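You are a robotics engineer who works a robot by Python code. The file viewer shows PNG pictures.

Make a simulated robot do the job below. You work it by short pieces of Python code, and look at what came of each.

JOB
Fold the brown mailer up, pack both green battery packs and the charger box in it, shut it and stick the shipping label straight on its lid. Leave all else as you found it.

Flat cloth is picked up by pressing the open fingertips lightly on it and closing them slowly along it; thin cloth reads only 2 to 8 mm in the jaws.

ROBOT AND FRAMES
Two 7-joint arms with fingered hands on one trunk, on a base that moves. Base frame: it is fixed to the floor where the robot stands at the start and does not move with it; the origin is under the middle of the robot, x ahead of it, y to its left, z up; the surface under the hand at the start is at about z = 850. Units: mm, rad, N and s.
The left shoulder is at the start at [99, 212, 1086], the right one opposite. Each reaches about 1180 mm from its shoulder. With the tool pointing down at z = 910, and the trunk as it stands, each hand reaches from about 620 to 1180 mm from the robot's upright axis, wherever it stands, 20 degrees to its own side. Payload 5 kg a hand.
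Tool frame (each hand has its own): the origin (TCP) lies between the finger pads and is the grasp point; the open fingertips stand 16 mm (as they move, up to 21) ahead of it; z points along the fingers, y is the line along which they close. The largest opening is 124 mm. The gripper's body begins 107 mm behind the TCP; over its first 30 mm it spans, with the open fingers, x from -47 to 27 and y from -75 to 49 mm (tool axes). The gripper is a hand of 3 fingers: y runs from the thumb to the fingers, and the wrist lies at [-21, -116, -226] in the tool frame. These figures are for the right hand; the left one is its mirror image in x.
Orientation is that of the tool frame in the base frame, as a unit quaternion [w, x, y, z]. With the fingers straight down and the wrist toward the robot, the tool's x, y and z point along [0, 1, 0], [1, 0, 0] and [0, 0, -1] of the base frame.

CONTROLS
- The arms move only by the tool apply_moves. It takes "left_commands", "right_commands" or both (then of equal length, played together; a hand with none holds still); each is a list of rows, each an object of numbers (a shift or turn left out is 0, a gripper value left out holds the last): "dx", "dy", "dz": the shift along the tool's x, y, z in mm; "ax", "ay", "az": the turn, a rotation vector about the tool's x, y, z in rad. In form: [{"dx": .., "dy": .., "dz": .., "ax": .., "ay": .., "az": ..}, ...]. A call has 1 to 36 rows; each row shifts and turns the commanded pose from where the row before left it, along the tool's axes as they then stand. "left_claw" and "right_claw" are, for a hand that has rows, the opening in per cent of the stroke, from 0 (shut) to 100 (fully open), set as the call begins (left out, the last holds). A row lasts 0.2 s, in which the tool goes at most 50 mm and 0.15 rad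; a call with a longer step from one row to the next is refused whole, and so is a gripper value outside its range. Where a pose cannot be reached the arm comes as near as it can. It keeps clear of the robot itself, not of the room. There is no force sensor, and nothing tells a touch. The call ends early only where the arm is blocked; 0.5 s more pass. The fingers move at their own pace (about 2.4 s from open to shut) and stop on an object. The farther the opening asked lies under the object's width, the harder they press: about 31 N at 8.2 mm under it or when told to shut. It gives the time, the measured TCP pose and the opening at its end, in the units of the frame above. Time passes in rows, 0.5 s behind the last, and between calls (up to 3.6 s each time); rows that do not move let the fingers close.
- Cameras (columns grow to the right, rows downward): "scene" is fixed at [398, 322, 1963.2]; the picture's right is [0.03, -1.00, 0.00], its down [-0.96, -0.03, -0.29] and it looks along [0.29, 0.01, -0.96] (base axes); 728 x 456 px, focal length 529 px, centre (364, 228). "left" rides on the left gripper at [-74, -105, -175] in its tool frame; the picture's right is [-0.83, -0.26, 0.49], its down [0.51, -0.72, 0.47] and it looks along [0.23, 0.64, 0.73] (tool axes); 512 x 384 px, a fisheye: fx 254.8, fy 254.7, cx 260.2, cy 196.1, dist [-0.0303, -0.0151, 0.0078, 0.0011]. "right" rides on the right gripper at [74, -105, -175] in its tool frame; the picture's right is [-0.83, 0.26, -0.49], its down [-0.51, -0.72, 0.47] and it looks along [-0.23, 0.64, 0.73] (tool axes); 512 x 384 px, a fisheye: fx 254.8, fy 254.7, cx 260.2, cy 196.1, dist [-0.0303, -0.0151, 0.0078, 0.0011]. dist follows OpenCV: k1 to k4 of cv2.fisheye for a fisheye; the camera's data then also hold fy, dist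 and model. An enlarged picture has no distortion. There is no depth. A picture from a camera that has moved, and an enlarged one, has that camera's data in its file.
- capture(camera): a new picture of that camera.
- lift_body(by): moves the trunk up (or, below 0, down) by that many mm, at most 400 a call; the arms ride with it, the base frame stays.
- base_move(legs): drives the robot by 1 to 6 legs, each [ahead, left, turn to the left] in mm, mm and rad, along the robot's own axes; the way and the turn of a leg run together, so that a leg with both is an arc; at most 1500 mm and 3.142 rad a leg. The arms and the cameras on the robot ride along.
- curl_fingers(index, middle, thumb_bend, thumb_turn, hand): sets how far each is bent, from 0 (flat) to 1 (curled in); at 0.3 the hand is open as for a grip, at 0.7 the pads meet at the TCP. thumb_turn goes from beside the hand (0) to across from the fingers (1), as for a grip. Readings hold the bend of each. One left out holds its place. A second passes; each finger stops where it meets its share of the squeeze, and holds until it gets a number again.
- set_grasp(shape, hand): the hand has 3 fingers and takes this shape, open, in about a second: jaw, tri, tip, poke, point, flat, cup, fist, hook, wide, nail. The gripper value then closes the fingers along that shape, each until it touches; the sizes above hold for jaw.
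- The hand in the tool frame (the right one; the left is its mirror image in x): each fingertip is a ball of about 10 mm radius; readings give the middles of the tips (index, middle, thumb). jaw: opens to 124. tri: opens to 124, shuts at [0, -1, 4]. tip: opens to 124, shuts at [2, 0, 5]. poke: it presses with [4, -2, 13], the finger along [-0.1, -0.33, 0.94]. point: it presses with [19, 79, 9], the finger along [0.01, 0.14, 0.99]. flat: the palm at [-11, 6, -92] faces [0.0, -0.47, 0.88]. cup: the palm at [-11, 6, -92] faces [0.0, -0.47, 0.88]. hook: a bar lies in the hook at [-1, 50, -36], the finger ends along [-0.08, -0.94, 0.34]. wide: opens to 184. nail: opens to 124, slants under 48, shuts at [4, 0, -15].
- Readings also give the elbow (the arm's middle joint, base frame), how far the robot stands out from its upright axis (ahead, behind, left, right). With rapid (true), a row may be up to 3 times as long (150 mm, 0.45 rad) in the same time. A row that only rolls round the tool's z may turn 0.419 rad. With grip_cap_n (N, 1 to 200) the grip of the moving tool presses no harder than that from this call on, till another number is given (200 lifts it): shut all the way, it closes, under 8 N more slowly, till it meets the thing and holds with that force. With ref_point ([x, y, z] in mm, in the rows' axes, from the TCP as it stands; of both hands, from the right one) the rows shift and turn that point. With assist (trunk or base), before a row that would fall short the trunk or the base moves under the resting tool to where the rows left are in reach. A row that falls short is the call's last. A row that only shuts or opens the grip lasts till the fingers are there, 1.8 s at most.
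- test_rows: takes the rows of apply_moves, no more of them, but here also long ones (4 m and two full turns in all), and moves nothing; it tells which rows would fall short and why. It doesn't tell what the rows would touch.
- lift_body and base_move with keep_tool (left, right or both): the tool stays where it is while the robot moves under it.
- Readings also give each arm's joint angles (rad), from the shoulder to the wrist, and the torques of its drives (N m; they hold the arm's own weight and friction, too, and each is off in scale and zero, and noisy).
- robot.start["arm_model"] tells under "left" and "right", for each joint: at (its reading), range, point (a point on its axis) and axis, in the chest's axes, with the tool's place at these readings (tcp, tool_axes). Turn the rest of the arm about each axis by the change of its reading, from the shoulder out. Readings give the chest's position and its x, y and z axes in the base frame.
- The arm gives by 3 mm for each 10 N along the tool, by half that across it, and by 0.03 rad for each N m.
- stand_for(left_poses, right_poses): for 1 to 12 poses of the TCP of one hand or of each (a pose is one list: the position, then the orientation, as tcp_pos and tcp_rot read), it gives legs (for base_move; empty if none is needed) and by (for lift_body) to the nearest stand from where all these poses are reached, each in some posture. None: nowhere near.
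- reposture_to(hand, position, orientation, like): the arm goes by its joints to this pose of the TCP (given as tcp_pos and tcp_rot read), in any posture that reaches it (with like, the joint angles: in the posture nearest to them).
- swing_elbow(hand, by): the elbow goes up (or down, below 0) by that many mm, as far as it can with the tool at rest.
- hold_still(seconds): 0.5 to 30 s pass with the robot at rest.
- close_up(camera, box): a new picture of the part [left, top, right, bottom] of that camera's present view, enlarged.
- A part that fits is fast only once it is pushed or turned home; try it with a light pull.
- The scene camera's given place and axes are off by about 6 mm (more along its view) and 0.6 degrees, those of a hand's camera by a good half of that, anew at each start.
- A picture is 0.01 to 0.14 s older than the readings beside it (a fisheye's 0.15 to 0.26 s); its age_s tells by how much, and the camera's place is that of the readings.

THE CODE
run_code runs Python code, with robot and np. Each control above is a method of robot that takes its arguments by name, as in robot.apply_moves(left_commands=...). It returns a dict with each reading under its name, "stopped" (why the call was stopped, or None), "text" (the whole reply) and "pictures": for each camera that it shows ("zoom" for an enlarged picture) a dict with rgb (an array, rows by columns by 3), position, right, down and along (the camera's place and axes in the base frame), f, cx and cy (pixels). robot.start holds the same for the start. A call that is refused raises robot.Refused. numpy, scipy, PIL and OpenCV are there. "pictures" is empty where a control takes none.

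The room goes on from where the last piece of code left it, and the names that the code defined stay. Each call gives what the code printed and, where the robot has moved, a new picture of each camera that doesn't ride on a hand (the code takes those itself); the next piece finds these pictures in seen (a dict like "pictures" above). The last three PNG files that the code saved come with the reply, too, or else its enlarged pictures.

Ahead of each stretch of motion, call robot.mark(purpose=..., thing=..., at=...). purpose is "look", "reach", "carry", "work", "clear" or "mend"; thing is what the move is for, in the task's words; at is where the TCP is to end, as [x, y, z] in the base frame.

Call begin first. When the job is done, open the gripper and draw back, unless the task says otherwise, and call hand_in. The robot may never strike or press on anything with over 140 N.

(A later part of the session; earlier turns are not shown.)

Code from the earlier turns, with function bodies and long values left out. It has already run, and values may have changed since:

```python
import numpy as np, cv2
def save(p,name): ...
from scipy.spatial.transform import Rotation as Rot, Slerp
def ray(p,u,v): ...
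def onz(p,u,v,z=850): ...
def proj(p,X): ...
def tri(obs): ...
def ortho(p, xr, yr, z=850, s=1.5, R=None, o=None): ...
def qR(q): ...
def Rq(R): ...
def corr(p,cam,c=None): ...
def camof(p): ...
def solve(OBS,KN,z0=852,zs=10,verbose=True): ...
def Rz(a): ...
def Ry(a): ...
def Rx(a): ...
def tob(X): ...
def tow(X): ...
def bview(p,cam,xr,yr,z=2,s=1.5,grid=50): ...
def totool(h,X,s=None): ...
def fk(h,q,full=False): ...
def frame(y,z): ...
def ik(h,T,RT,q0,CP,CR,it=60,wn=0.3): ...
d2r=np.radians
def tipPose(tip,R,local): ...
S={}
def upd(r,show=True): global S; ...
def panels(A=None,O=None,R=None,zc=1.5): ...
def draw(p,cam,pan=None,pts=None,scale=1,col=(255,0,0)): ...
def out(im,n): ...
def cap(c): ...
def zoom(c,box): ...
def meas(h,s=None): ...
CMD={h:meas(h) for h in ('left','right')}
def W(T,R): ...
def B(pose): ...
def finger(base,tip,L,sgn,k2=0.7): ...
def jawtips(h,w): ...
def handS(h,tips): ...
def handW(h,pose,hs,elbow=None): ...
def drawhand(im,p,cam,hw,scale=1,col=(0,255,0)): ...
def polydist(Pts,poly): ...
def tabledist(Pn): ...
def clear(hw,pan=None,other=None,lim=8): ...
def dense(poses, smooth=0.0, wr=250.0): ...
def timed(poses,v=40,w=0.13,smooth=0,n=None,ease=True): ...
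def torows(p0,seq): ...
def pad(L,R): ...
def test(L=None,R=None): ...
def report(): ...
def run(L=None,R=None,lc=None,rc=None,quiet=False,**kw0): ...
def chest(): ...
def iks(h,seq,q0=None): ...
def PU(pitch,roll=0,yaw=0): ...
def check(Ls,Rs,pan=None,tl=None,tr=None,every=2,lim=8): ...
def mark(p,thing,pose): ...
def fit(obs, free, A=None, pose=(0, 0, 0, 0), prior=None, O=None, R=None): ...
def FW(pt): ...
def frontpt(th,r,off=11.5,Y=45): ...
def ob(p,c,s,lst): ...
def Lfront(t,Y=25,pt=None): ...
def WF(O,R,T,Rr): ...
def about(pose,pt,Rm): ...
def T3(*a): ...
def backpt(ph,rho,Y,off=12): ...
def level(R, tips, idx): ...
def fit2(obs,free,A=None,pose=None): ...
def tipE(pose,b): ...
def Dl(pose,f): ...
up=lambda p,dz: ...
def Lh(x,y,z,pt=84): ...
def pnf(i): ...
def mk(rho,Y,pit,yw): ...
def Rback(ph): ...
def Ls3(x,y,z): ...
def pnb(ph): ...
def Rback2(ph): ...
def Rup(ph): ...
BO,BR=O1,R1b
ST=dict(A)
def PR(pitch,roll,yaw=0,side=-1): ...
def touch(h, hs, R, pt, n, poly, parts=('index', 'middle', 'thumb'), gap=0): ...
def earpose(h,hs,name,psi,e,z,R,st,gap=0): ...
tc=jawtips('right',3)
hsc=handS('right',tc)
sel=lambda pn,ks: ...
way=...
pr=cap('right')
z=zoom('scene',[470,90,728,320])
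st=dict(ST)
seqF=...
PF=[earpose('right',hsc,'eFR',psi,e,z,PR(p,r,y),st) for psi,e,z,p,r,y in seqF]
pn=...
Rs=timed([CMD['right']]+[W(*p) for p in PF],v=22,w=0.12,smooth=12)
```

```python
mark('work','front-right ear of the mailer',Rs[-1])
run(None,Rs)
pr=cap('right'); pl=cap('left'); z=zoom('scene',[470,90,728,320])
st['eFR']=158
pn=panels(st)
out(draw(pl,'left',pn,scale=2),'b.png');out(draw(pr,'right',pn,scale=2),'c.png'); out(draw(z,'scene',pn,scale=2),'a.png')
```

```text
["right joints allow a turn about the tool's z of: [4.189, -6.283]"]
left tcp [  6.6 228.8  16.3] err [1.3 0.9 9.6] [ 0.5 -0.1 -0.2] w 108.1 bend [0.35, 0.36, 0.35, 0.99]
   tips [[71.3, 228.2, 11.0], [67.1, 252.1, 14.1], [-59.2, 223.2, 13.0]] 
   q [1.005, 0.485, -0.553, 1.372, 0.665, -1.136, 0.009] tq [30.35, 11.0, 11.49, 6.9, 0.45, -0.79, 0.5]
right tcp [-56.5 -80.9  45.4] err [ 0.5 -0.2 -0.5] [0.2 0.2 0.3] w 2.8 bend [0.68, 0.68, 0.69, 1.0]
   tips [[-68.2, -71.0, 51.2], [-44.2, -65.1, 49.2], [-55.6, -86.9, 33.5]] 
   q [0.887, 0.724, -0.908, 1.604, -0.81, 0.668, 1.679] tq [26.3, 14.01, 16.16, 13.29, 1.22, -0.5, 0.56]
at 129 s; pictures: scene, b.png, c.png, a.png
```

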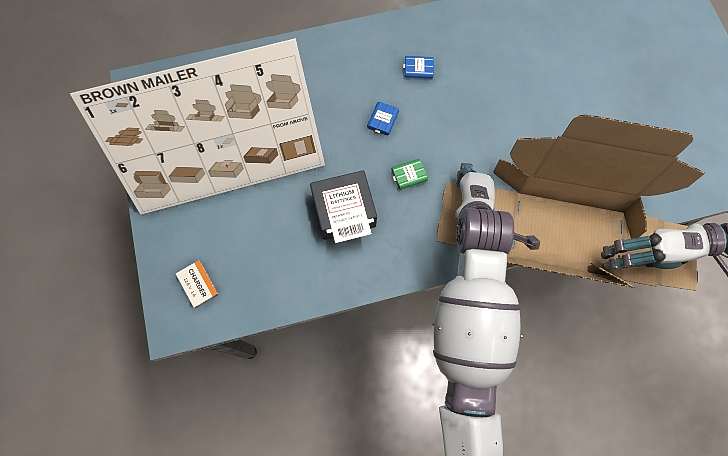

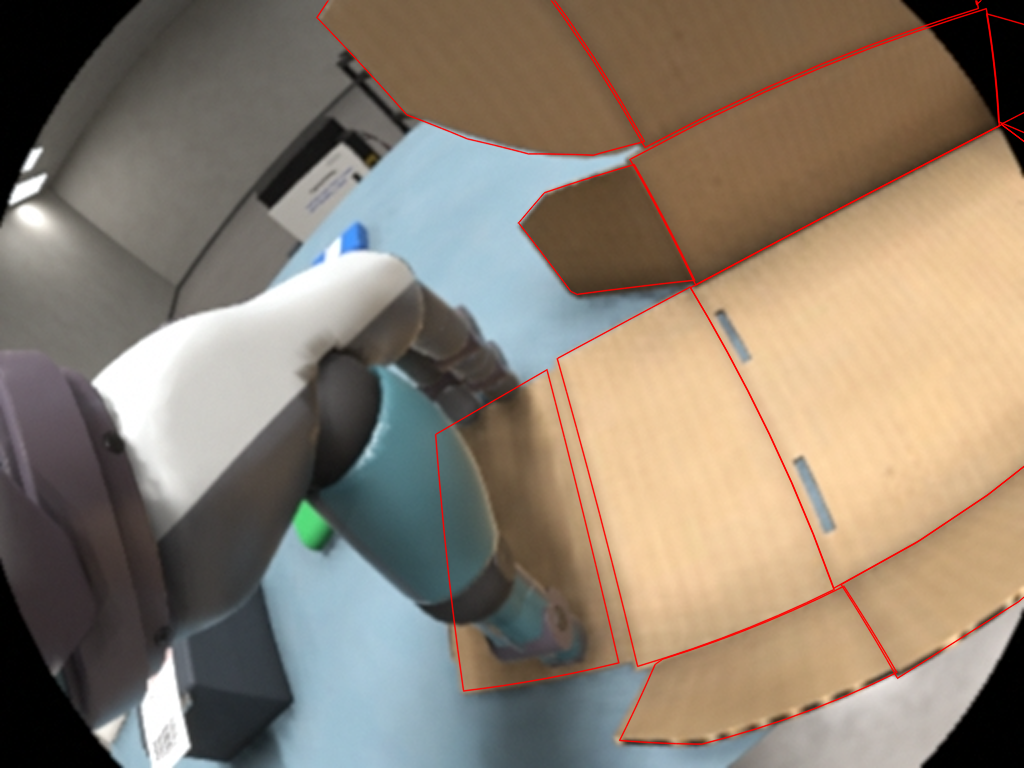

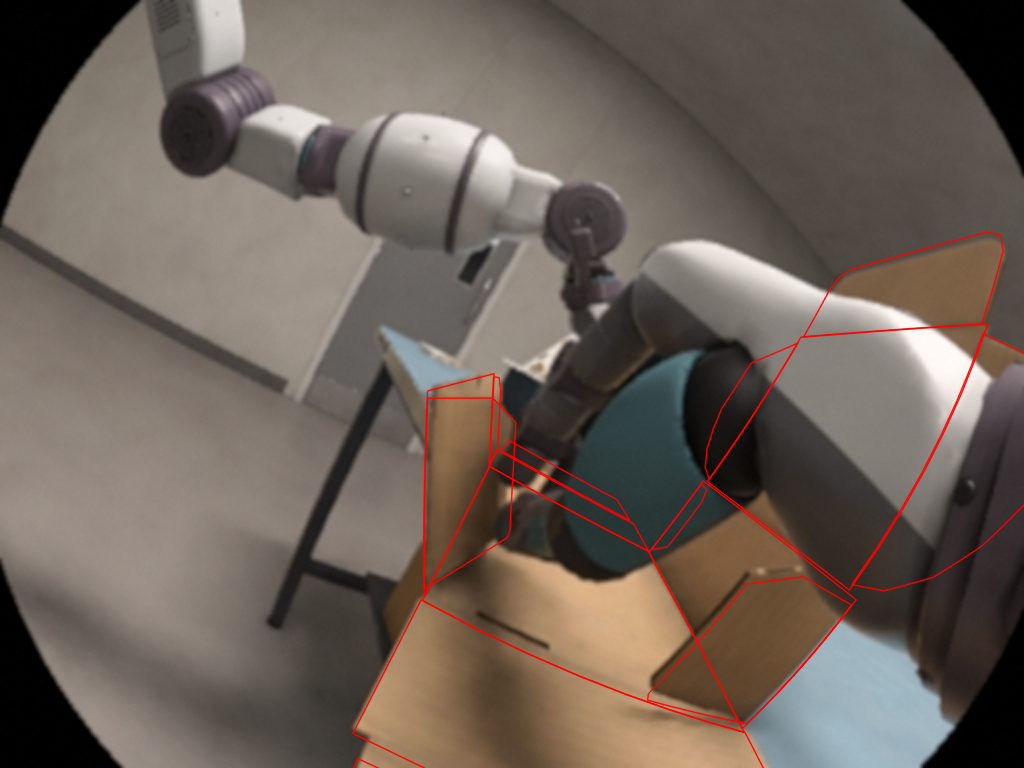

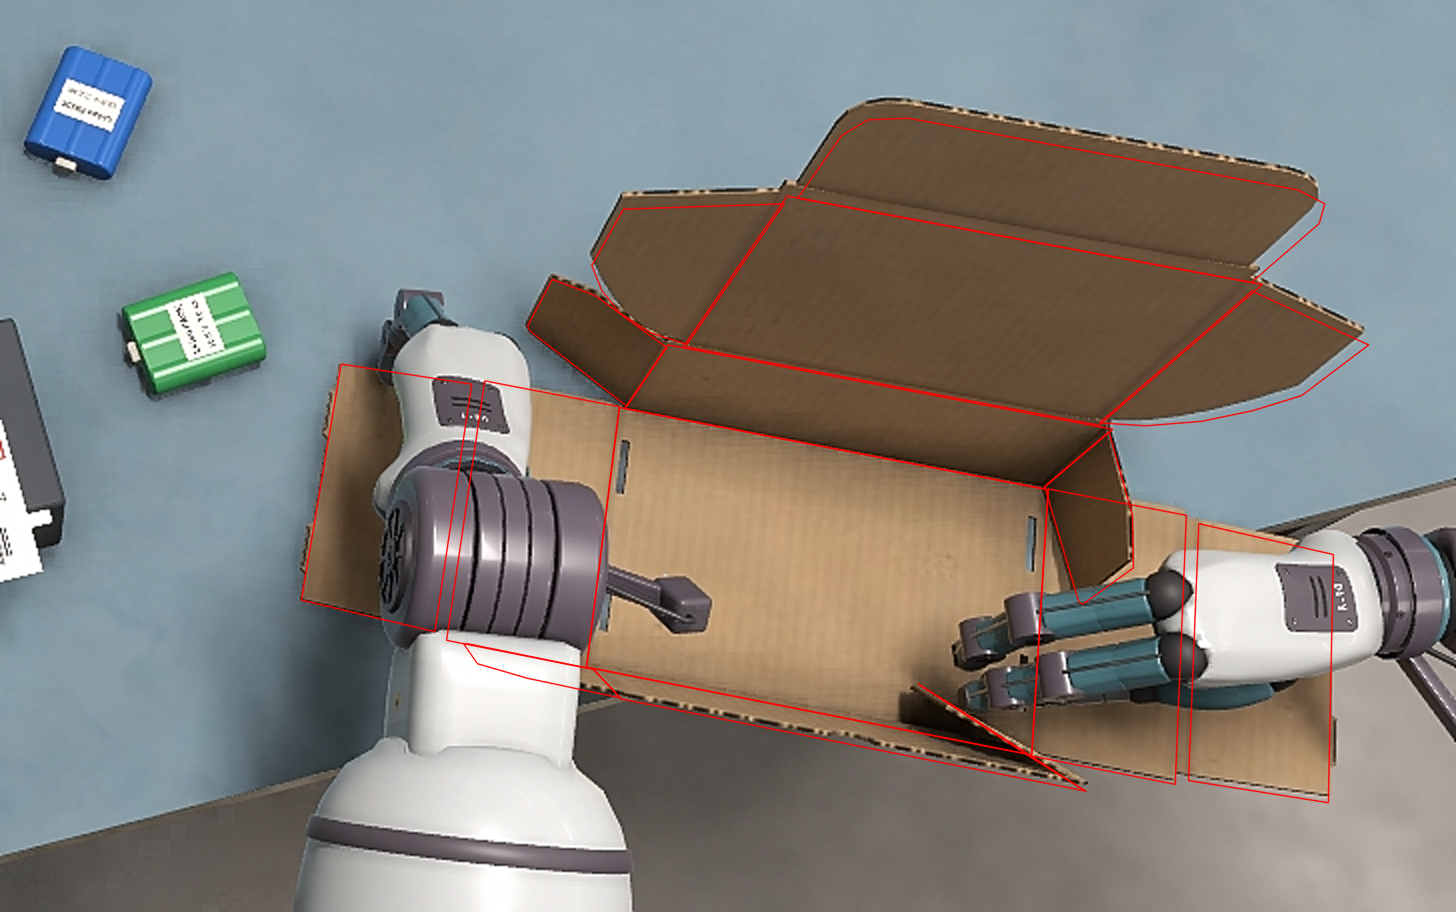

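```python
ST['eFR']=84; ST['front']=65; st=dict(ST)
# --- 2D quasi-static model of the side flap against the hand's spheres
def flap2d(al,be,side=-1):
    a=d2r(al); b=d2r(be)
    p0=np.array([121.,1.5]); d=lambda t:np.array([np.cos(t),np.sin(t)])
    p1=p0+77*d(a); p2=p1+7*d(a+b/2); p3=p2+75*d(a+b)
    return np.array([p0,p1,p2,p3])*[side,1]
def segd(Pn,a,b):
    t=np.clip((Pn-a)@(b-a)/((b-a)@(b-a)),0,1); return np.linalg.norm(Pn-(a+t[:,None]*(b-a)),axis=1),t
def flapclear(Pn,r,al,be,side=-1):
    f=flap2d(al,be,side); D=[];Tt=[]
    for i in range(3):
        d,t=segd(Pn,f[i],f[i+1]); D.append(d-r-1.5); Tt.append(t)
    D=np.array(D); i,j=np.unravel_index(D.argmin(),D.shape)
    return D.min(),i,j,Tt[i][j]
def simflap(h,seq,tips,al=0,be=0,side=-1,sub=6,amax=90):
    o=[]
    for k in range(len(seq)):
        for s in np.linspace(0,1,sub+1)[1:] if k else [1]:
            a,b=seq[max(k-1,0)],seq[k]
            T=tob(a[0]*(1-s)+b[0]*s); Rm=BR.T@Slerp([0,1],Rot.from_matrix([a[1],b[1]]))(s).as_matrix()
            tp=tips(k-1+s) if callable(tips) else tips
            hs=handS(h,tp); Pn=hs[0]@Rm.T+T; m=np.abs(Pn[:,0])<85; P2=Pn[m][:,1:]; r=hs[1][m]; nm=[n for n,mm in zip(hs[2],m) if mm]
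            best=None
            for da in np.arange(-6,12.1,1):
                for db in np.arange(-8,16.1,2):
                    A_,B_=np.clip(al+da,0,amax),np.clip(be+db,0,182)
                    c=flapclear(P2,r,A_,B_,side)
                    E_=A_**2+B_**2/2+16*abs(A_-al)+16*abs(B_-be)+300*min(c[0],0)**2
                    if best is None or E_<best[0]: best=(E_,A_,B_,c)
            al,be=best[1:3]; c=best[3]
        o.append((al,be)); print(k,T.round(0),f'al {al:.0f} be {be:.0f} gap {c[0]:.1f} {nm[c[2]]}#{c[2]} on',['outer','strip','inner'][c[1]],f'{c[3]:.2f}')
    return o
RP=lambda p,y=0:PR(p,180,y)
hs=hsc
print(np.c_[hs[0],hs[1]][[0,4,9,12,14,15,19,24,27,29,30,34,39,42,44]].round(0))
wayA=[W([-6,-262,-48],RP(-12)),W([-6,-250,-22],RP(-12)),W([-6,-226,20],RP(-8)),W([-6,-200,56],RP(2)),W([-6,-170,82],RP(14))]
RA=timed(wayA,v=20,w=0.1,smooth=10)
simflap('right',RA,tc)
for i,(q,e,m,el) in enumerate(iks('right',timed([CMD['right'],wayA[0]])+RA)): print(i,round(e),round(m,2),q.round(2),tob(el).round(0))
```

```text
[[   8.   37.  -87.   15.]
 [   8.   33.  -41.   14.]
 [   8.   21.  -12.   12.]
 [   8.   16.   -4.   11.]
 [   8.   11.    4.   10.]
 [ -16.   52.  -98.   15.]
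 [ -16.   32.  -49.   14.]
 [ -16.   19.  -16.   12.]
 [ -16.   15.   -5.   11.]
 [ -16.   11.    5.   10.]
 [   3.  -25. -105.   22.]
 [   2.  -40.  -52.   17.]
 [   1.  -28.  -16.   14.]
 [   0.  -20.   -6.   12.]
 [   0.  -12.    3.   10.]]
0 [  -6. -258.  -40.] al 0 be 0 gap 7.1 index#8 on inner 1.00
1 [  -6. -250.  -23.] al 5 be 0 gap 2.3 index#7 on inner 1.00
2 [  -6. -241.   -6.] al 10 be 2 gap -0.1 index#6 on inner 1.00
3 [  -6. -232.   10.] al 16 be 8 gap 0.8 index#9 on inner 0.58
4 [  -6. -222.   26.] al 24 be 14 gap 0.5 middle_tip#29 on inner 0.22
5 [  -6. -211.   41.] al 35 be 16 gap 0.6 middle_tip#29 on inner 0.16
6 [  -6. -199.   56.] al 46 be 16 gap 0.1 middle_tip#29 on inner 0.14
7 [  -6. -186.   68.] al 57 be 16 gap -0.0 middle_tip#29 on inner 0.13
8 [  -6. -175.   77.] al 64 be 24 gap -0.1 middle_tip#29 on inner 0.13
9 [  -6. -170.   82.] al 68 be 22 gap -0.2 middle_tip#29 on inner 0.16
0 0 0.92 [ 0.83  0.72 -0.86  1.59 -0.74  0.68  1.57] [-198. -705.  166.]
1 0 0.97 [ 0.73  0.69 -0.75  1.55 -0.61  0.76  1.39] [-228. -712.  141.]
2 0 1.03 [ 0.64  0.66 -0.66  1.49 -0.51  0.86  1.25] [-254. -712.  120.]
3 0 1.02 [ 0.58  0.62 -0.59  1.41 -0.41  0.97  1.12] [-276. -708.  102.]
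4 0 0.91 [ 0.55  0.58 -0.54  1.33 -0.33  1.09  1.02] [-293. -699.   88.]
5 0 0.78 [ 0.53  0.54 -0.51  1.23 -0.25  1.23  0.95] [-303. -686.   78.]
6 0 0.64 [ 0.53  0.49 -0.49  1.11 -0.18  1.37  0.89] [-309. -669.   69.]
7 0 0.49 [ 0.55  0.45 -0.47  0.98 -0.12  1.52  0.85] [-309. -648.   63.]
8 0 0.36 [ 0.58  0.41 -0.47  0.86 -0.06  1.65  0.83] [-304. -627.   60.]
9 0 0.29 [ 0.6   0.39 -0.47  0.79 -0.03  1.72  0.82] [-300. -615.   60.]
10 0 0.32 [ 0.59  0.4  -0.48  0.83 -0.02  1.69  0.82] [-302. -622.   61.]
11 0 0.38 [ 0.58  0.42 -0.49  0.91 -0.    1.63  0.82] [-305. -633.   62.]
12 0 0.46 [ 0.56  0.45 -0.49  1.    0.    1.55  0.81] [-306. -647.   64.]
13 0 0.53 [ 0.55  0.48 -0.5   1.08  0.    1.47  0.81] [-307. -660.   67.]
14 0 0.63 [ 0.54  0.51 -0.51  1.17  0.    1.38  0.81] [-305. -675.   73.]
15 0 0.74 [ 0.53  0.56 -0.53  1.26 -0.01  1.26  0.82] [-301. -694.   82.]
16 0 0.86 [ 0.53  0.6  -0.55  1.35 -0.03  1.14  0.84] [-294. -712.   93.]
17 0 0.99 [ 0.55  0.65 -0.58  1.43 -0.05  1.01  0.87] [-284. -727.  107.]
18 0 1.02 [ 0.57  0.69 -0.61  1.5  -0.07  0.91  0.9 ] [-273. -738.  119.]
19 0 0.99 [ 0.58  0.71 -0.63  1.53 -0.08  0.86  0.91] [-267. -743.  127.]
at 129 s; pictures: none, as the robot has not moved
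```

```python
tl89=np.array([[-9,64,5.5],[16,65,6.5],[0.3,-65.5,3.]])
RLh=level(FW(103),tl89,(0,1))
Lhold=tipPose([6,34,13],RLh,tl89[0]); print(Lhold[0],(Lhold[0]+tl89@RLh.T).round(1))
hl=handS('left',tl89)
print(clear(handW('left',W(*Lhold),hl),panels(st),lim=25))
L0=B(CMD['left'])
wayL=[CMD['left'],W(L0[0]+[-2,0,34],L0[1]),W([-38,222,92],FW(94)),W([-62,160,112],FW(98)),W([-68,75,108],RLh),W(Lhold[0]+[-8,0,58],RLh),W(Lhold[0]+[-2,0,14],RLh),W(Lhold[0]+[0,0,-8],RLh)]
Ls=timed(wayL,v=38,w=0.12,smooth=14)
Ls=[CMD['left']]*3+Ls
wayR=[CMD['right'],W([-44,-102,52],PR(45,176,14)),W([-38,-160,60],PR(42,178,10)),W([-25,-270,50],RP(24,4)),W([-10,-322,5],RP(6)),W([-6,-305,-50],RP(-8)),W([-6,-240,-52],RP(-10))]
Rs=timed(wayR,v=38,w=0.12,smooth=20,n=len(Ls)-1)
print(len(Ls),len(Rs))
check(Ls,Rs,panels(st),tl=tl89,tr=tc,every=1,lim=12)
for p in Rs: print(tob(p[0]).round(0),end=' ')
```

```text
[-55.15  42.05  33.08] [[   6.    34.    13. ]
 [   6.8   59.    13. ]
 [-119.7   41.8   44.8]]
index-table:7 index_tip-table:3 middle-table:7 middle_tip-table:3 index-bottom:4 index_tip-bottom:0 middle-bottom:4 middle_tip-bottom:0 thumb-front:-11 thumb_tip-front:9
14 13
0 L 0/0.90 index-table:-4 index_tip-table:-8 middle-table:-4 middle_tip-table:-8 thumb-table:-2 thumb_tip-table:-7 thumb-oL:11 thumb_tip-oL:11 index-iL:-7 index_tip-iL:-11 middle-iL:-7 middle_tip-iL:-11 thumb-iL:-5 thumb_tip-iL:-10 | R 0/0.89 index-eFR:10 thumb-eFR:-13 thumb_tip-eFR:8
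1 L 0/0.90 index-table:-4 index_tip-table:-8 middle-table:-4 middle_tip-table:-8 thumb-table:-2 thumb_tip-table:-7 thumb-oL:11 thumb_tip-oL:11 index-iL:-7 index_tip-iL:-11 middle-iL:-7 middle_tip-iL:-11 thumb-iL:-5 thumb_tip-iL:-10 | R 0/0.85 index-eFR:-11 index_tip-eFR:-11 middle-eFR:-8 middle_tip-eFR:-4 thumb-eFR:8 thumb_tip-eFR:3
2 L 0/0.91 index-table:-4 index_tip-table:-8 middle-table:-4 middle_tip-table:-8 thumb-table:-2 thumb_tip-table:-7 thumb-oL:11 thumb_tip-oL:11 index-iL:-7 index_tip-iL:-11 middle-iL:-7 middle_tip-iL:-11 thumb-iL:-5 thumb_tip-iL:-10 | R 0/0.83 
3 L 0/0.89 index_tip-table:10 middle_tip-table:10 thumb_tip-table:11 index-iL:11 index_tip-iL:7 middle-iL:11 middle_tip-iL:7 thumb_tip-iL:8 | R 0/0.85 
4 L 0/0.83  | R 0/0.88 
5 L 0/0.76  | R 0/0.95 
6 L 0/0.70  | R 0/0.92 thumb-iR:11 thumb_tip-iR:10
7 L 0/0.65  | R 0/0.78 
8 L 0/0.61  | R 0/0.63 
9 L 0/0.57  | R 0/0.46 
10 L 0/0.56  | R 0/0.34 
11 L 0/0.61 thumb-front:9 thumb_tip-front:7 | R 0/0.34 
12 L 0/0.66 index_tip-table:9 middle_tip-table:9 index-bottom:11 index_tip-bottom:6 middle-bottom:11 middle_tip-bottom:6 thumb-front:-8 thumb_tip-front:7 | R 0/0.33 
13 L 0/0.69 index-table:-1 index_tip-table:-5 middle-table:-1 middle_tip-table:-5 index-bottom:-4 index_tip-bottom:-8 middle-bottom:-4 middle_tip-bottom:-8 thumb-front:-16 | R 0/0.33 
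[-48. -96.  50.] [ -41. -132.   56.] [ -37. -168.   59.] [ -33. -204.   56.] [ -28. -241.   53.] [ -24. -273.   46.] [ -18. -293.   30.] [ -13. -311.   14.] [  -9. -318.   -7.] [  -7. -310.  -33.] [  -6. -284.  -51.] [  -6. -255.  -52.] [  -6. -240.  -52.]
at 129 s; pictures: none, as the robot has not moved
```

```python
wayL=[CMD['left'],W(L0[0]+[-2,0,34],L0[1]),W([-38,222,92],FW(94)),W([-66,160,110],FW(98)),W([-82,80,104],RLh),W(Lhold[0]+[-27,0,45],RLh),W(Lhold[0]+[-24,0,12],RLh),W(Lhold[0]+[-2,0,6],RLh)]
Ls=[CMD['left']]*3+timed(wayL,v=38,w=0.12,smooth=10)+[W(Lhold[0]+[0,0,-2],RLh),W(Lhold[0]+[0,0,-8],RLh)]
wayR=[CMD['right'],W([-44,-102,52],PR(45,176,14)),W([-38,-160,60],PR(42,178,10)),W([-25,-276,57],RP(24,4)),W([-10,-328,8],RP(6)),W([-6,-308,-50],RP(-8)),W([-6,-240,-52],RP(-10))]
Rs=timed(wayR,v=38,w=0.12,smooth=20,n=len(Ls)-1)
print(len(Ls),len(Rs))
check(Ls,Rs,sel(panels(st),['front','back','lid','wL','wR','eFL','eFR','eBL','eBR','oR','iR']),tl=tl89,tr=tc,every=1,lim=16)
for p in Ls: print(tob(p[0]).round(0),end=' ')
test(Ls,Rs)
```

```text
16 15
0 L 0/0.90 index-table:-4 index_tip-table:-8 middle-table:-4 middle_tip-table:-8 thumb-table:-2 thumb_tip-table:-7 | R 0/0.89 index-eFR:12 middle-eFR:16 thumb-eFR:-13 thumb_tip-eFR:10
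1 L 0/0.90 index-table:-4 index_tip-table:-8 middle-table:-4 middle_tip-table:-8 thumb-table:-2 thumb_tip-table:-7 | R 0/0.86 index-eFR:-13 index_tip-eFR:-5 middle-eFR:-4 middle_tip-eFR:3 thumb-eFR:1 thumb_tip-eFR:-4
2 L 0/0.91 index-table:-4 index_tip-table:-8 middle-table:-4 middle_tip-table:-8 thumb-table:-2 thumb_tip-table:-7 | R 0/0.83 index-eFR:13 index_tip-eFR:13 middle-eFR:9 middle_tip-eFR:6
3 L 0/0.89 index-table:13 index_tip-table:9 middle-table:14 middle_tip-table:9 thumb_tip-table:11 | R 0/0.83 
4 L 0/0.83  | R 0/0.85 
5 L 0/0.76  | R 0/0.88 
6 L 0/0.71  | R 0/0.93 
7 L 0/0.66  | R 0/0.94 
8 L 0/0.62  | R 0/0.82 
9 L 0/0.57  | R 0/0.69 
10 L 0/0.57  | R 0/0.55 
11 L 0/0.60  | R 0/0.39 
12 L 0/0.65 index_tip-table:13 middle_tip-table:13 thumb-front:7 | R 0/0.34 
13 L 0/0.67 index-table:13 index_tip-table:9 middle-table:13 middle_tip-table:9 thumb-front:-7 thumb_tip-front:8 | R 0/0.34 
14 L 0/0.69 index-table:5 index_tip-table:1 middle-table:5 middle_tip-table:1 thumb-front:-11 thumb_tip-front:10 | R 0/0.33 index-iR:14
15 L 0/0.71 index-table:-1 index_tip-table:-5 middle-table:-1 middle_tip-table:-5 thumb-front:-16 thumb_tip-front:12 | R 0/0.33 index-iR:14
[  5. 228.   7.] [  5. 228.   7.] [  5. 228.   7.] [  4. 228.  25.] [ -9. 226.  56.] [-32. 223.  84.] [-49. 198.  99.] [-63. 166. 108.] [-72. 132. 108.] [-79.  97. 105.] [-82.  64.  93.] [-81.  42.  68.] [-71.  42.  43.] [-57.  42.  39.] [-55.  42.  31.] [-55.  42.  25.] every row is in reach
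left fingertips at the last pose, as now bent (base frame): [[746.0, -96.0, 855.0], [749.0, -72.0, 858.0], [623.0, -66.0, 887.0]]
right fingertips at the last pose, as now bent (base frame): [[678.0, -362.0, 810.0], [702.0, -366.0, 810.0], [688.0, -360.0, 785.0]]
at 129 s; pictures: scene
```

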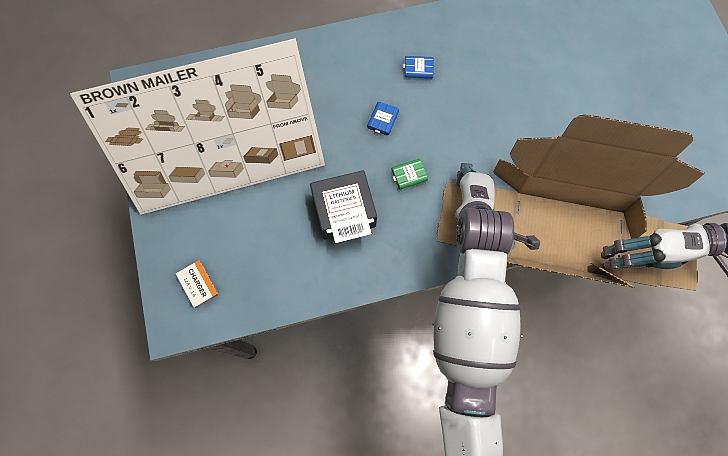

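```python
mark('reach','right side wall of the mailer',Rs[-1])
run(Ls,Rs)
pr=cap('right'); pl=cap('left'); z=zoom('scene',[470,90,728,320])
st=dict(ST); st['front']=76
pn=panels(st)
out(draw(pl,'left',pn,scale=2),'b.png');out(draw(pr,'right',pn,scale=2),'c.png'); out(draw(z,'scene',pn,scale=2),'a.png')
```

```text
["left joints allow a turn about the tool's z of: [3.142, -1.92]", "right joints allow a turn about the tool's z of: [2.793, -4.363]"]
left tcp [-52.8  40.1  31.9] err [ 2.4 -1.9  6.8] [-0.  -1.5  0.1] w 110.2 bend [0.36, 0.35, 0.33, 0.98]
   tips [[7.8, 32.8, 14.0], [8.7, 57.2, 15.4], [-118.6, 39.5, 41.2]] 
   q [0.974, 0.436, -0.703, 1.689, 0.618, -1.499, 0.225] tq [30.52, 7.28, 13.13, 6.77, 0.19, -0.23, 0.4]
right tcp [  -5.2 -241.   -53.5] err [ 0.8 -1.  -1.5] [-0.1 -0.1  0.2] w 2.5 bend [0.69, 0.68, 0.69, 1.0]
   tips [[-13.4, -237.9, -41.5], [10.2, -237.5, -40.7], [-5.1, -234.8, -65.3]] 
   q [0.585, 0.328, -0.332, 0.794, -0.194, 1.684, 0.873] tq [21.93, 14.25, 5.42, 15.12, 0.85, 0.11, 0.6]
at 133 s; pictures: scene, b.png, c.png, a.png
```

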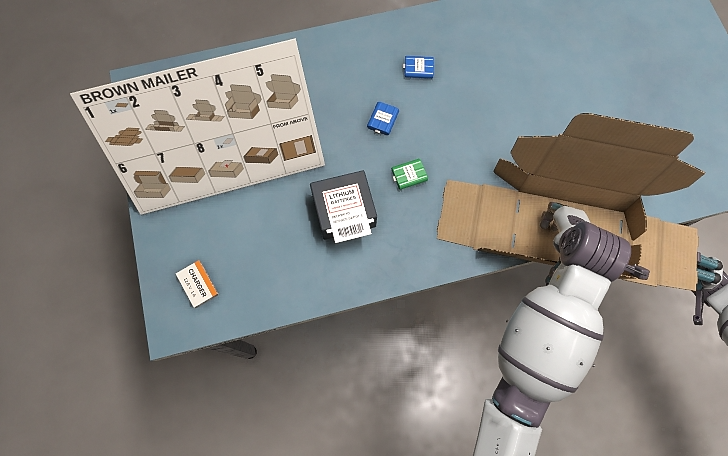

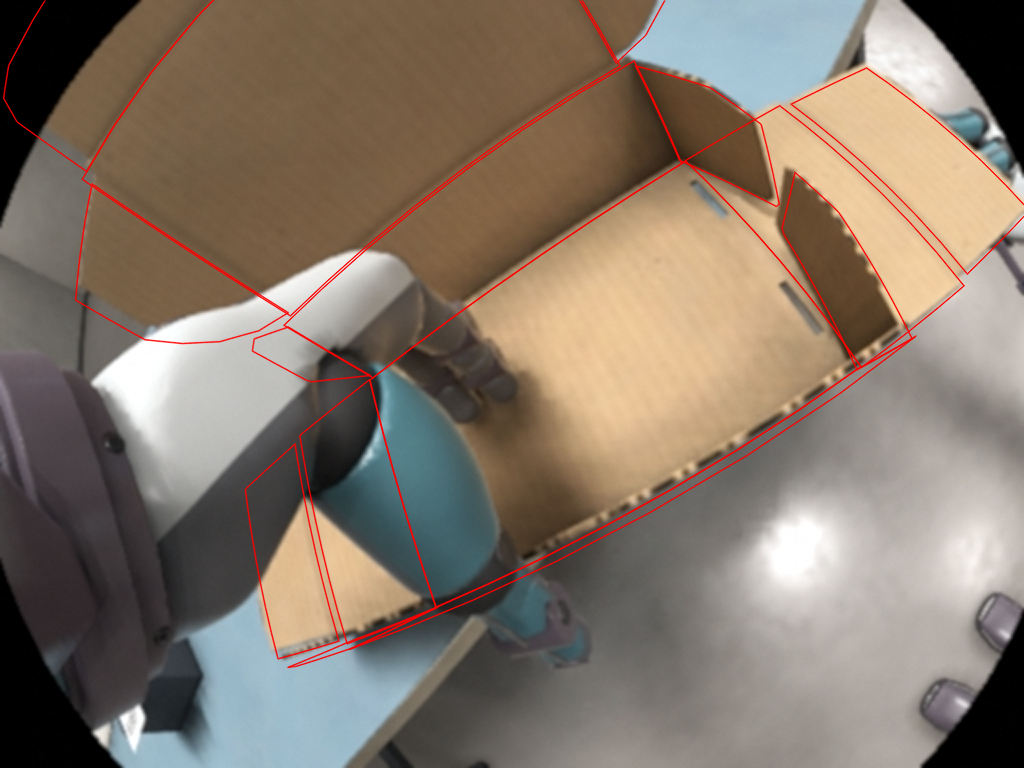

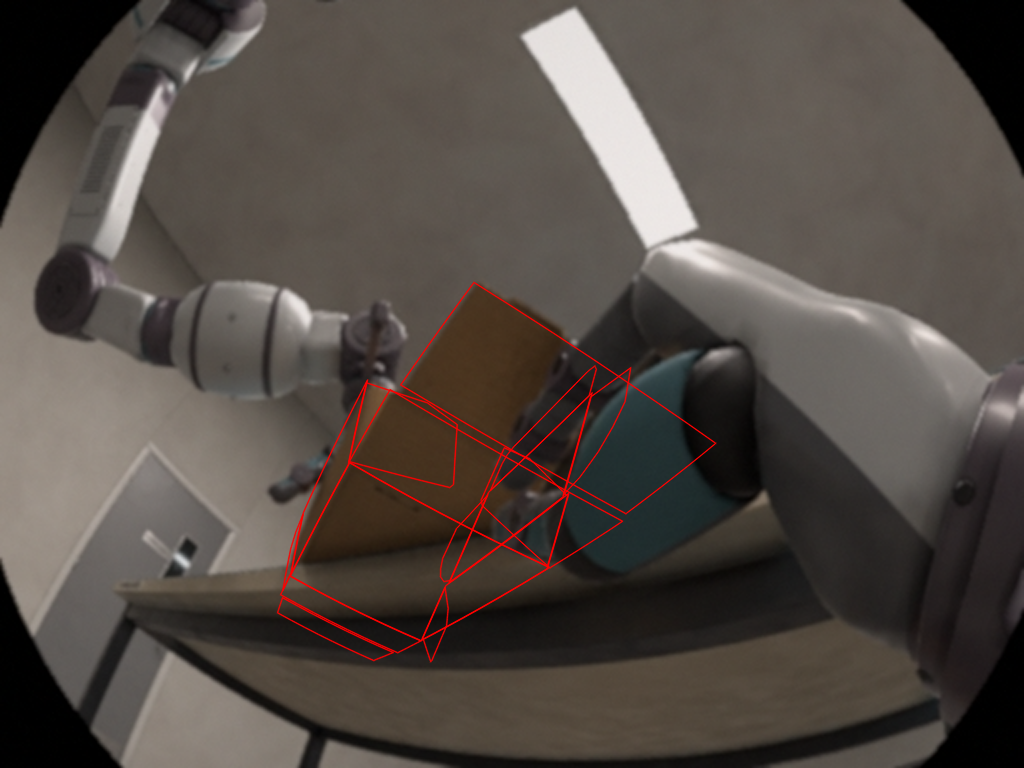

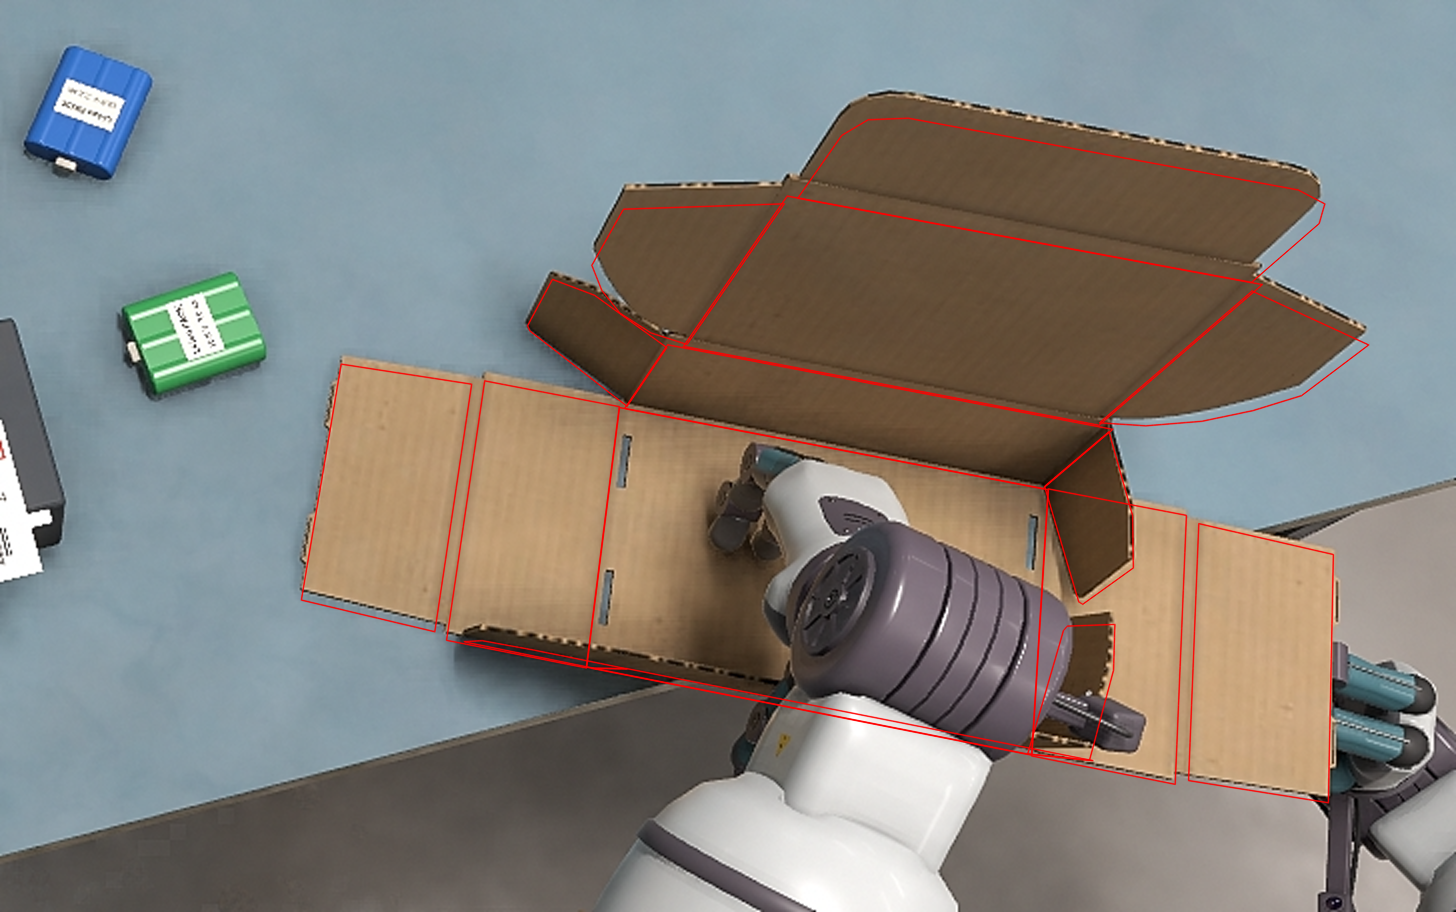

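```python
obs=ob(z,'scene',2,[('iL',2,303,591),('iL',3,344,356),('oL',2,486,373),('iR',2,1334,549),('iR',3,1329,797),('oR',2,1187,511),('eBR',1,1079,597),('eBL',3,553,273),('lid',2,793,178),('lid',3,1260,270)])
obs=[o for o in obs]
pn=panels(st)
for o in obs: print(o[2],o[3],(proj(corr(o[0],o[1]),pn[o[2]][o[3]])*2).round(0),o[4]*2,o[5]*2)
```

```text
iL 2 [341. 364.] 303.0 591.0
iL 3 [301. 600.] 344.0 356.0
oL 2 [484. 380.] 486.0 373.0
iR 2 [1333.  554.] 1334.0 549.0
iR 3 [1328.  802.] 1329.0 797.0
oR 2 [1186.  515.] 1187.0 511.0
eBR 1 [1078.  601.] 1079.0 597.0
eBL 3 [552. 279.] 553.0 273.0
lid 2 [787. 196.] 793.0 178.0
lid 3 [1262.  284.] 1260.0 270.0
at 133 s; pictures: none, as the robot has not moved
```

```python
obs=ob(z,'scene',2,[('iL',3,303,591),('iL',2,344,356),('oL',2,486,373),('iR',2,1334,549),('iR',3,1329,797),('oR',2,1187,511),('eBR',1,1079,597),('eBL',3,553,273),('lid',2,793,178),('lid',3,1260,270)])
A_,O_,R_=fit2(obs,['x','y','yaw','back','lid'],st)
BO,BR=O_,R_; ST.update(back=A_['back'],lid=A_['lid'],front=80,eFR=83)
wayA=[CMD['right'],W([-6,-236,-10],RP(-10)),W([-6,-224,24],RP(-6)),W([-6,-200,56],RP(2)),W([-6,-168,83],RP(14))]
RA=timed(wayA,v=22,w=0.1,smooth=10)
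simflap('right',RA,tc)
mark('work','right side wall of the mailer',RA[-1])
run(None,RA)
pr=cap('right'); pl=cap('left'); z=zoom('scene',[470,90,728,320])
st=dict(ST); st.update(oR=69,iR=22)
pn=panels(st)
out(draw(pl,'left',pn,scale=2),'b.png');out(draw(pr,'right',pn,scale=2),'c.png'); out(draw(z,'scene',pn,scale=2),'a.png')
```

```text
{'x': 3.9, 'y': -0.4, 'yaw': -0.2, 'back': 84.9, 'lid': -3.3} res [0.2 0.4 0.3 0.4 0.4 0.6 0.3 0.9 1.5 1.4]
0 [  -8. -239.  -41.] al 0 be 0 gap 3.1 index#4 on inner 1.00
1 [  -7. -237.  -20.] al 7 be 0 gap 1.2 index#4 on inner 1.00
2 [  -6. -232.    0.] al 13 be 4 gap 0.2 index#9 on inner 0.57
3 [  -6. -225.   20.] al 21 be 12 gap 1.1 middle_tip#29 on inner 0.24
4 [  -6. -214.   38.] al 32 be 16 gap -0.2 middle_tip#29 on inner 0.18
5 [  -6. -200.   55.] al 44 be 22 gap -0.0 middle_tip#29 on inner 0.14
6 [  -6. -186.   68.] al 56 be 24 gap -0.2 middle_tip#29 on inner 0.11
7 [  -6. -174.   78.] al 65 be 22 gap -0.5 middle_tip#29 on inner 0.14
8 [  -6. -168.   83.] al 70 be 18 gap -0.1 middle_tip#29 on inner 0.16
["right joints allow a turn about the tool's z of: [4.014, -4.189]"]
left tcp [-56.6  40.3  31.7] err [ 2.6 -1.9  6.6] [ 0.2 -1.6 -0.1] w 109.9 bend [0.34, 0.35, 0.34, 0.98]
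   tips [[6.3, 33.3, 13.7], [4.9, 57.5, 15.3], [-122.4, 39.6, 40.9]] 
   q [0.977, 0.445, -0.716, 1.693, 0.621, -1.491, 0.236] tq [31.52, 7.19, 13.68, 6.48, 0.37, -0.31, 0.45]
right tcp [  -6.4 -170.5   82.2] err [-0.4 -2.5 -0.8] [-0.   0.2  0. ] w 3.1 bend [0.7, 0.68, 0.69, 1.0]
   tips [[-15.4, -162.8, 91.7], [9.6, -162.5, 92.4], [-6.3, -169.7, 68.9]] 
   q [0.497, 0.59, -0.41, 1.524, -0.354, 0.892, 1.112] tq [21.08, 18.36, 11.85, 17.67, 1.27, 0.43, 0.58]
at 135 s; pictures: scene, b.png, c.png, a.png
```

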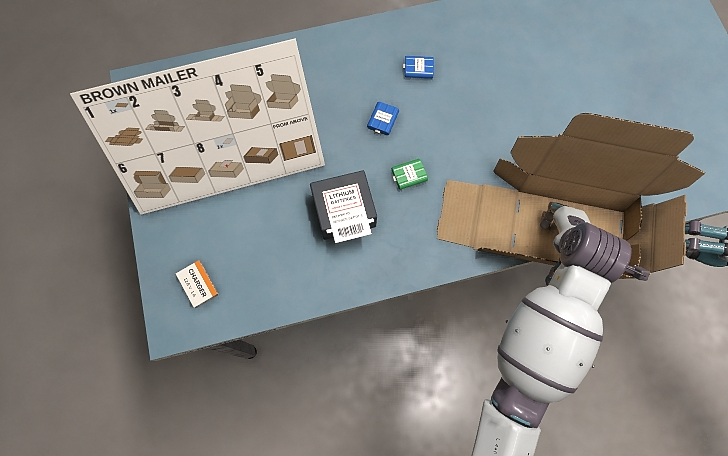

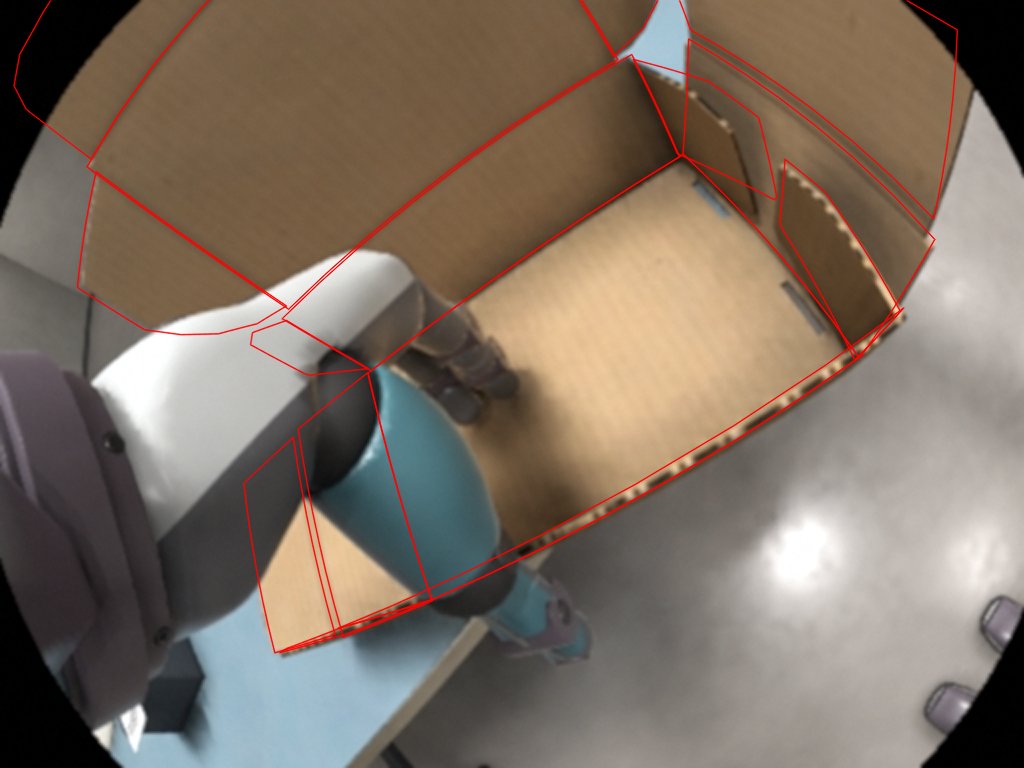

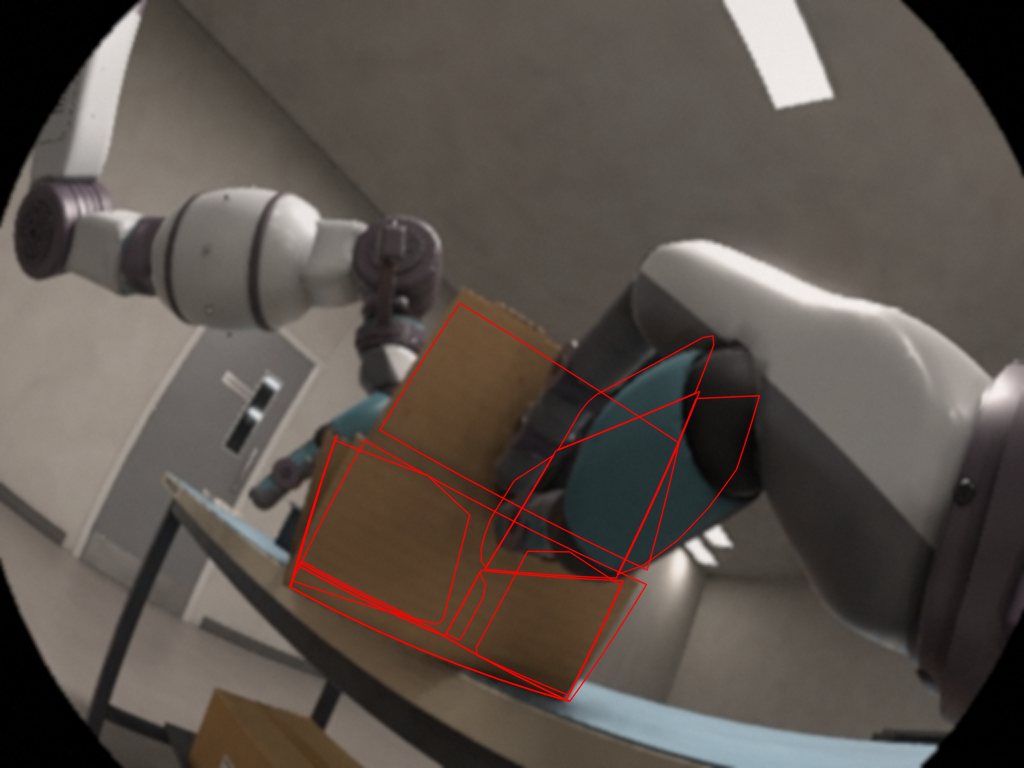

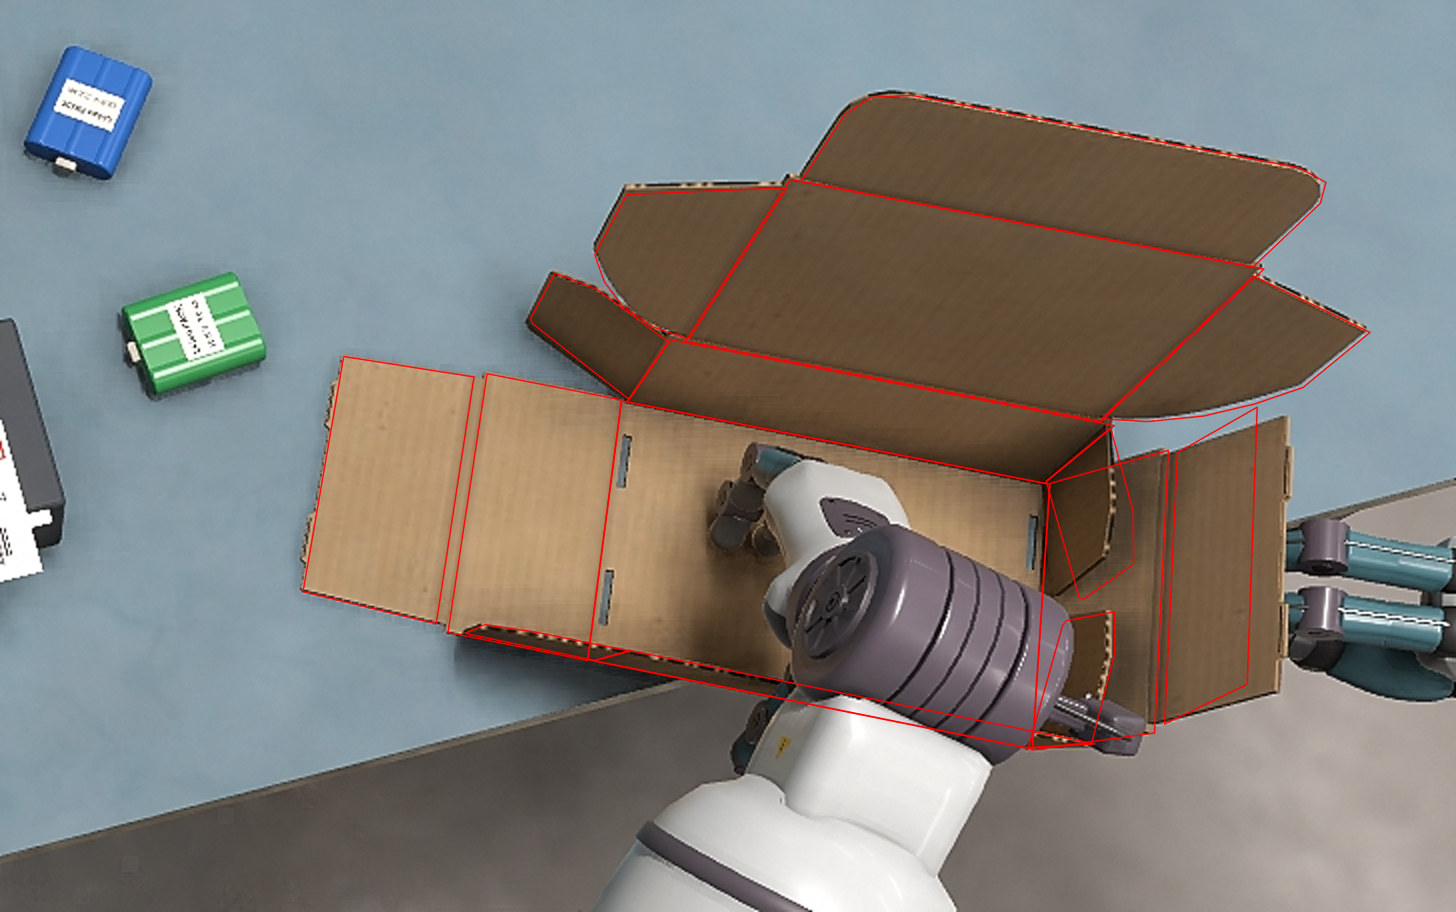

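```python
ST.update(oR=72,iR=6,eBR=87,front=79)
Lm=meas('left'); print(S['left_fingertips'])
for b,ty,tz in ((0.34,-66,4),(0.4,-57,8),(0.45,-50,10),(0.5,-42,11)):
    tp=np.array(S['left_fingertips'],float); tp[2]=[0.3,ty,tz]
    hw=handW('left',Lm,handS('left',tp)); idx=[i for i,n in enumerate(hw[2]) if n.startswith('thumb')]
    for fa in range(70,100):
        d=polydist(hw[0][idx],panels({**ST,'front':fa})['front'])-hw[1][idx]-1.5
        if d.min()>-0.3: break
    print(b,fa,idx[d.argmin()],tob(hw[0][idx[-1]]).round(0))
zz=zoom('left',[380,60,512,200]); out(draw(zz,'left',sel(panels(ST),['front','eFR','oR','eBR','bottom']),scale=2),'b.png')
```

```text
[[-8.2, 65.1, 4.9], [16.1, 63.8, 4.8], [0.0, -66.3, 3.9]]
0.34 81 37 [-122.   40.   41.]
0.4 90 36 [-114.   40.   35.]
0.45 94 36 [-108.   40.   32.]
0.5 96 36 [-100.   41.   29.]
at 135 s; pictures: b.png
```

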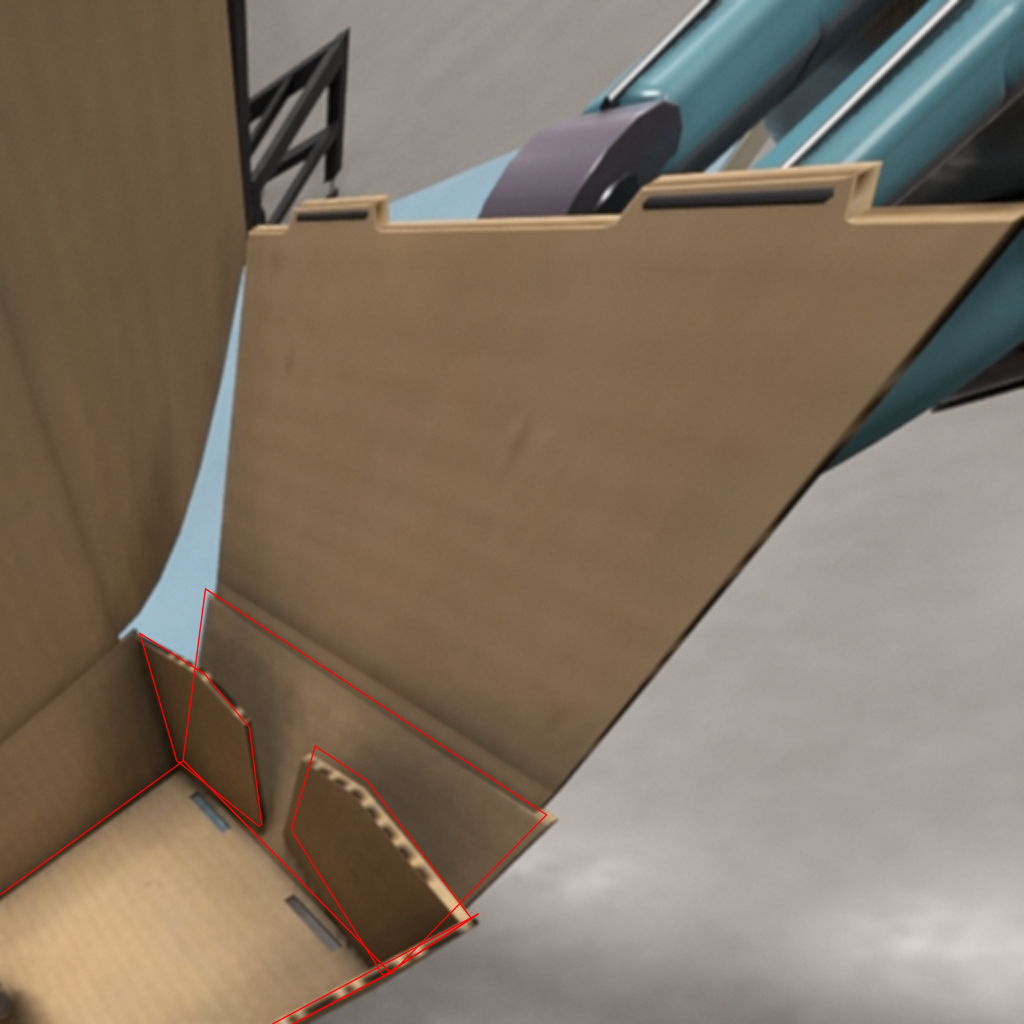

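```python
mark('work','front wall of the mailer',CMD['left'])
r=upd(robot.curl_fingers(thumb_bend=0.42,hand='left')); report()
ST.update(front=88,eFR=88)
pl=cap('left'); out(draw(pl,'left',panels(ST),scale=2),'a.png')
zz=zoom('left',[330,20,490,190]); out(draw(zz,'left',sel(panels(ST),['front','eFR','oR','eBR','bottom']),scale=2),'b.png')
```

```text
left tcp [-56.8  40.4  31.7] err [ 2.3 -1.8  6.6] [ 0.2 -1.6 -0. ] w 105.4 bend [0.34, 0.35, 0.41, 0.98]
   tips [[6.1, 33.4, 13.7], [4.7, 57.7, 15.3], [-111.7, 38.3, 38.1]] 
   q [0.979, 0.445, -0.717, 1.693, 0.621, -1.491, 0.236] tq [31.96, 6.65, 13.89, 6.93, 0.39, -0.32, 0.38]
right tcp [  -6.6 -170.6   82.2] err [-0.6 -2.6 -0.8] [-0.   0.2  0. ] w 2.4 bend [0.69, 0.69, 0.69, 1.0]
   tips [[-13.8, -163.0, 91.0], [9.4, -162.5, 92.4], [-6.5, -169.7, 68.9]] 
   q [0.497, 0.588, -0.41, 1.524, -0.354, 0.894, 1.11] tq [22.07, 20.14, 11.78, 17.21, 1.25, 0.06, 0.56]
at 136 s; pictures: scene, a.png, b.png
```

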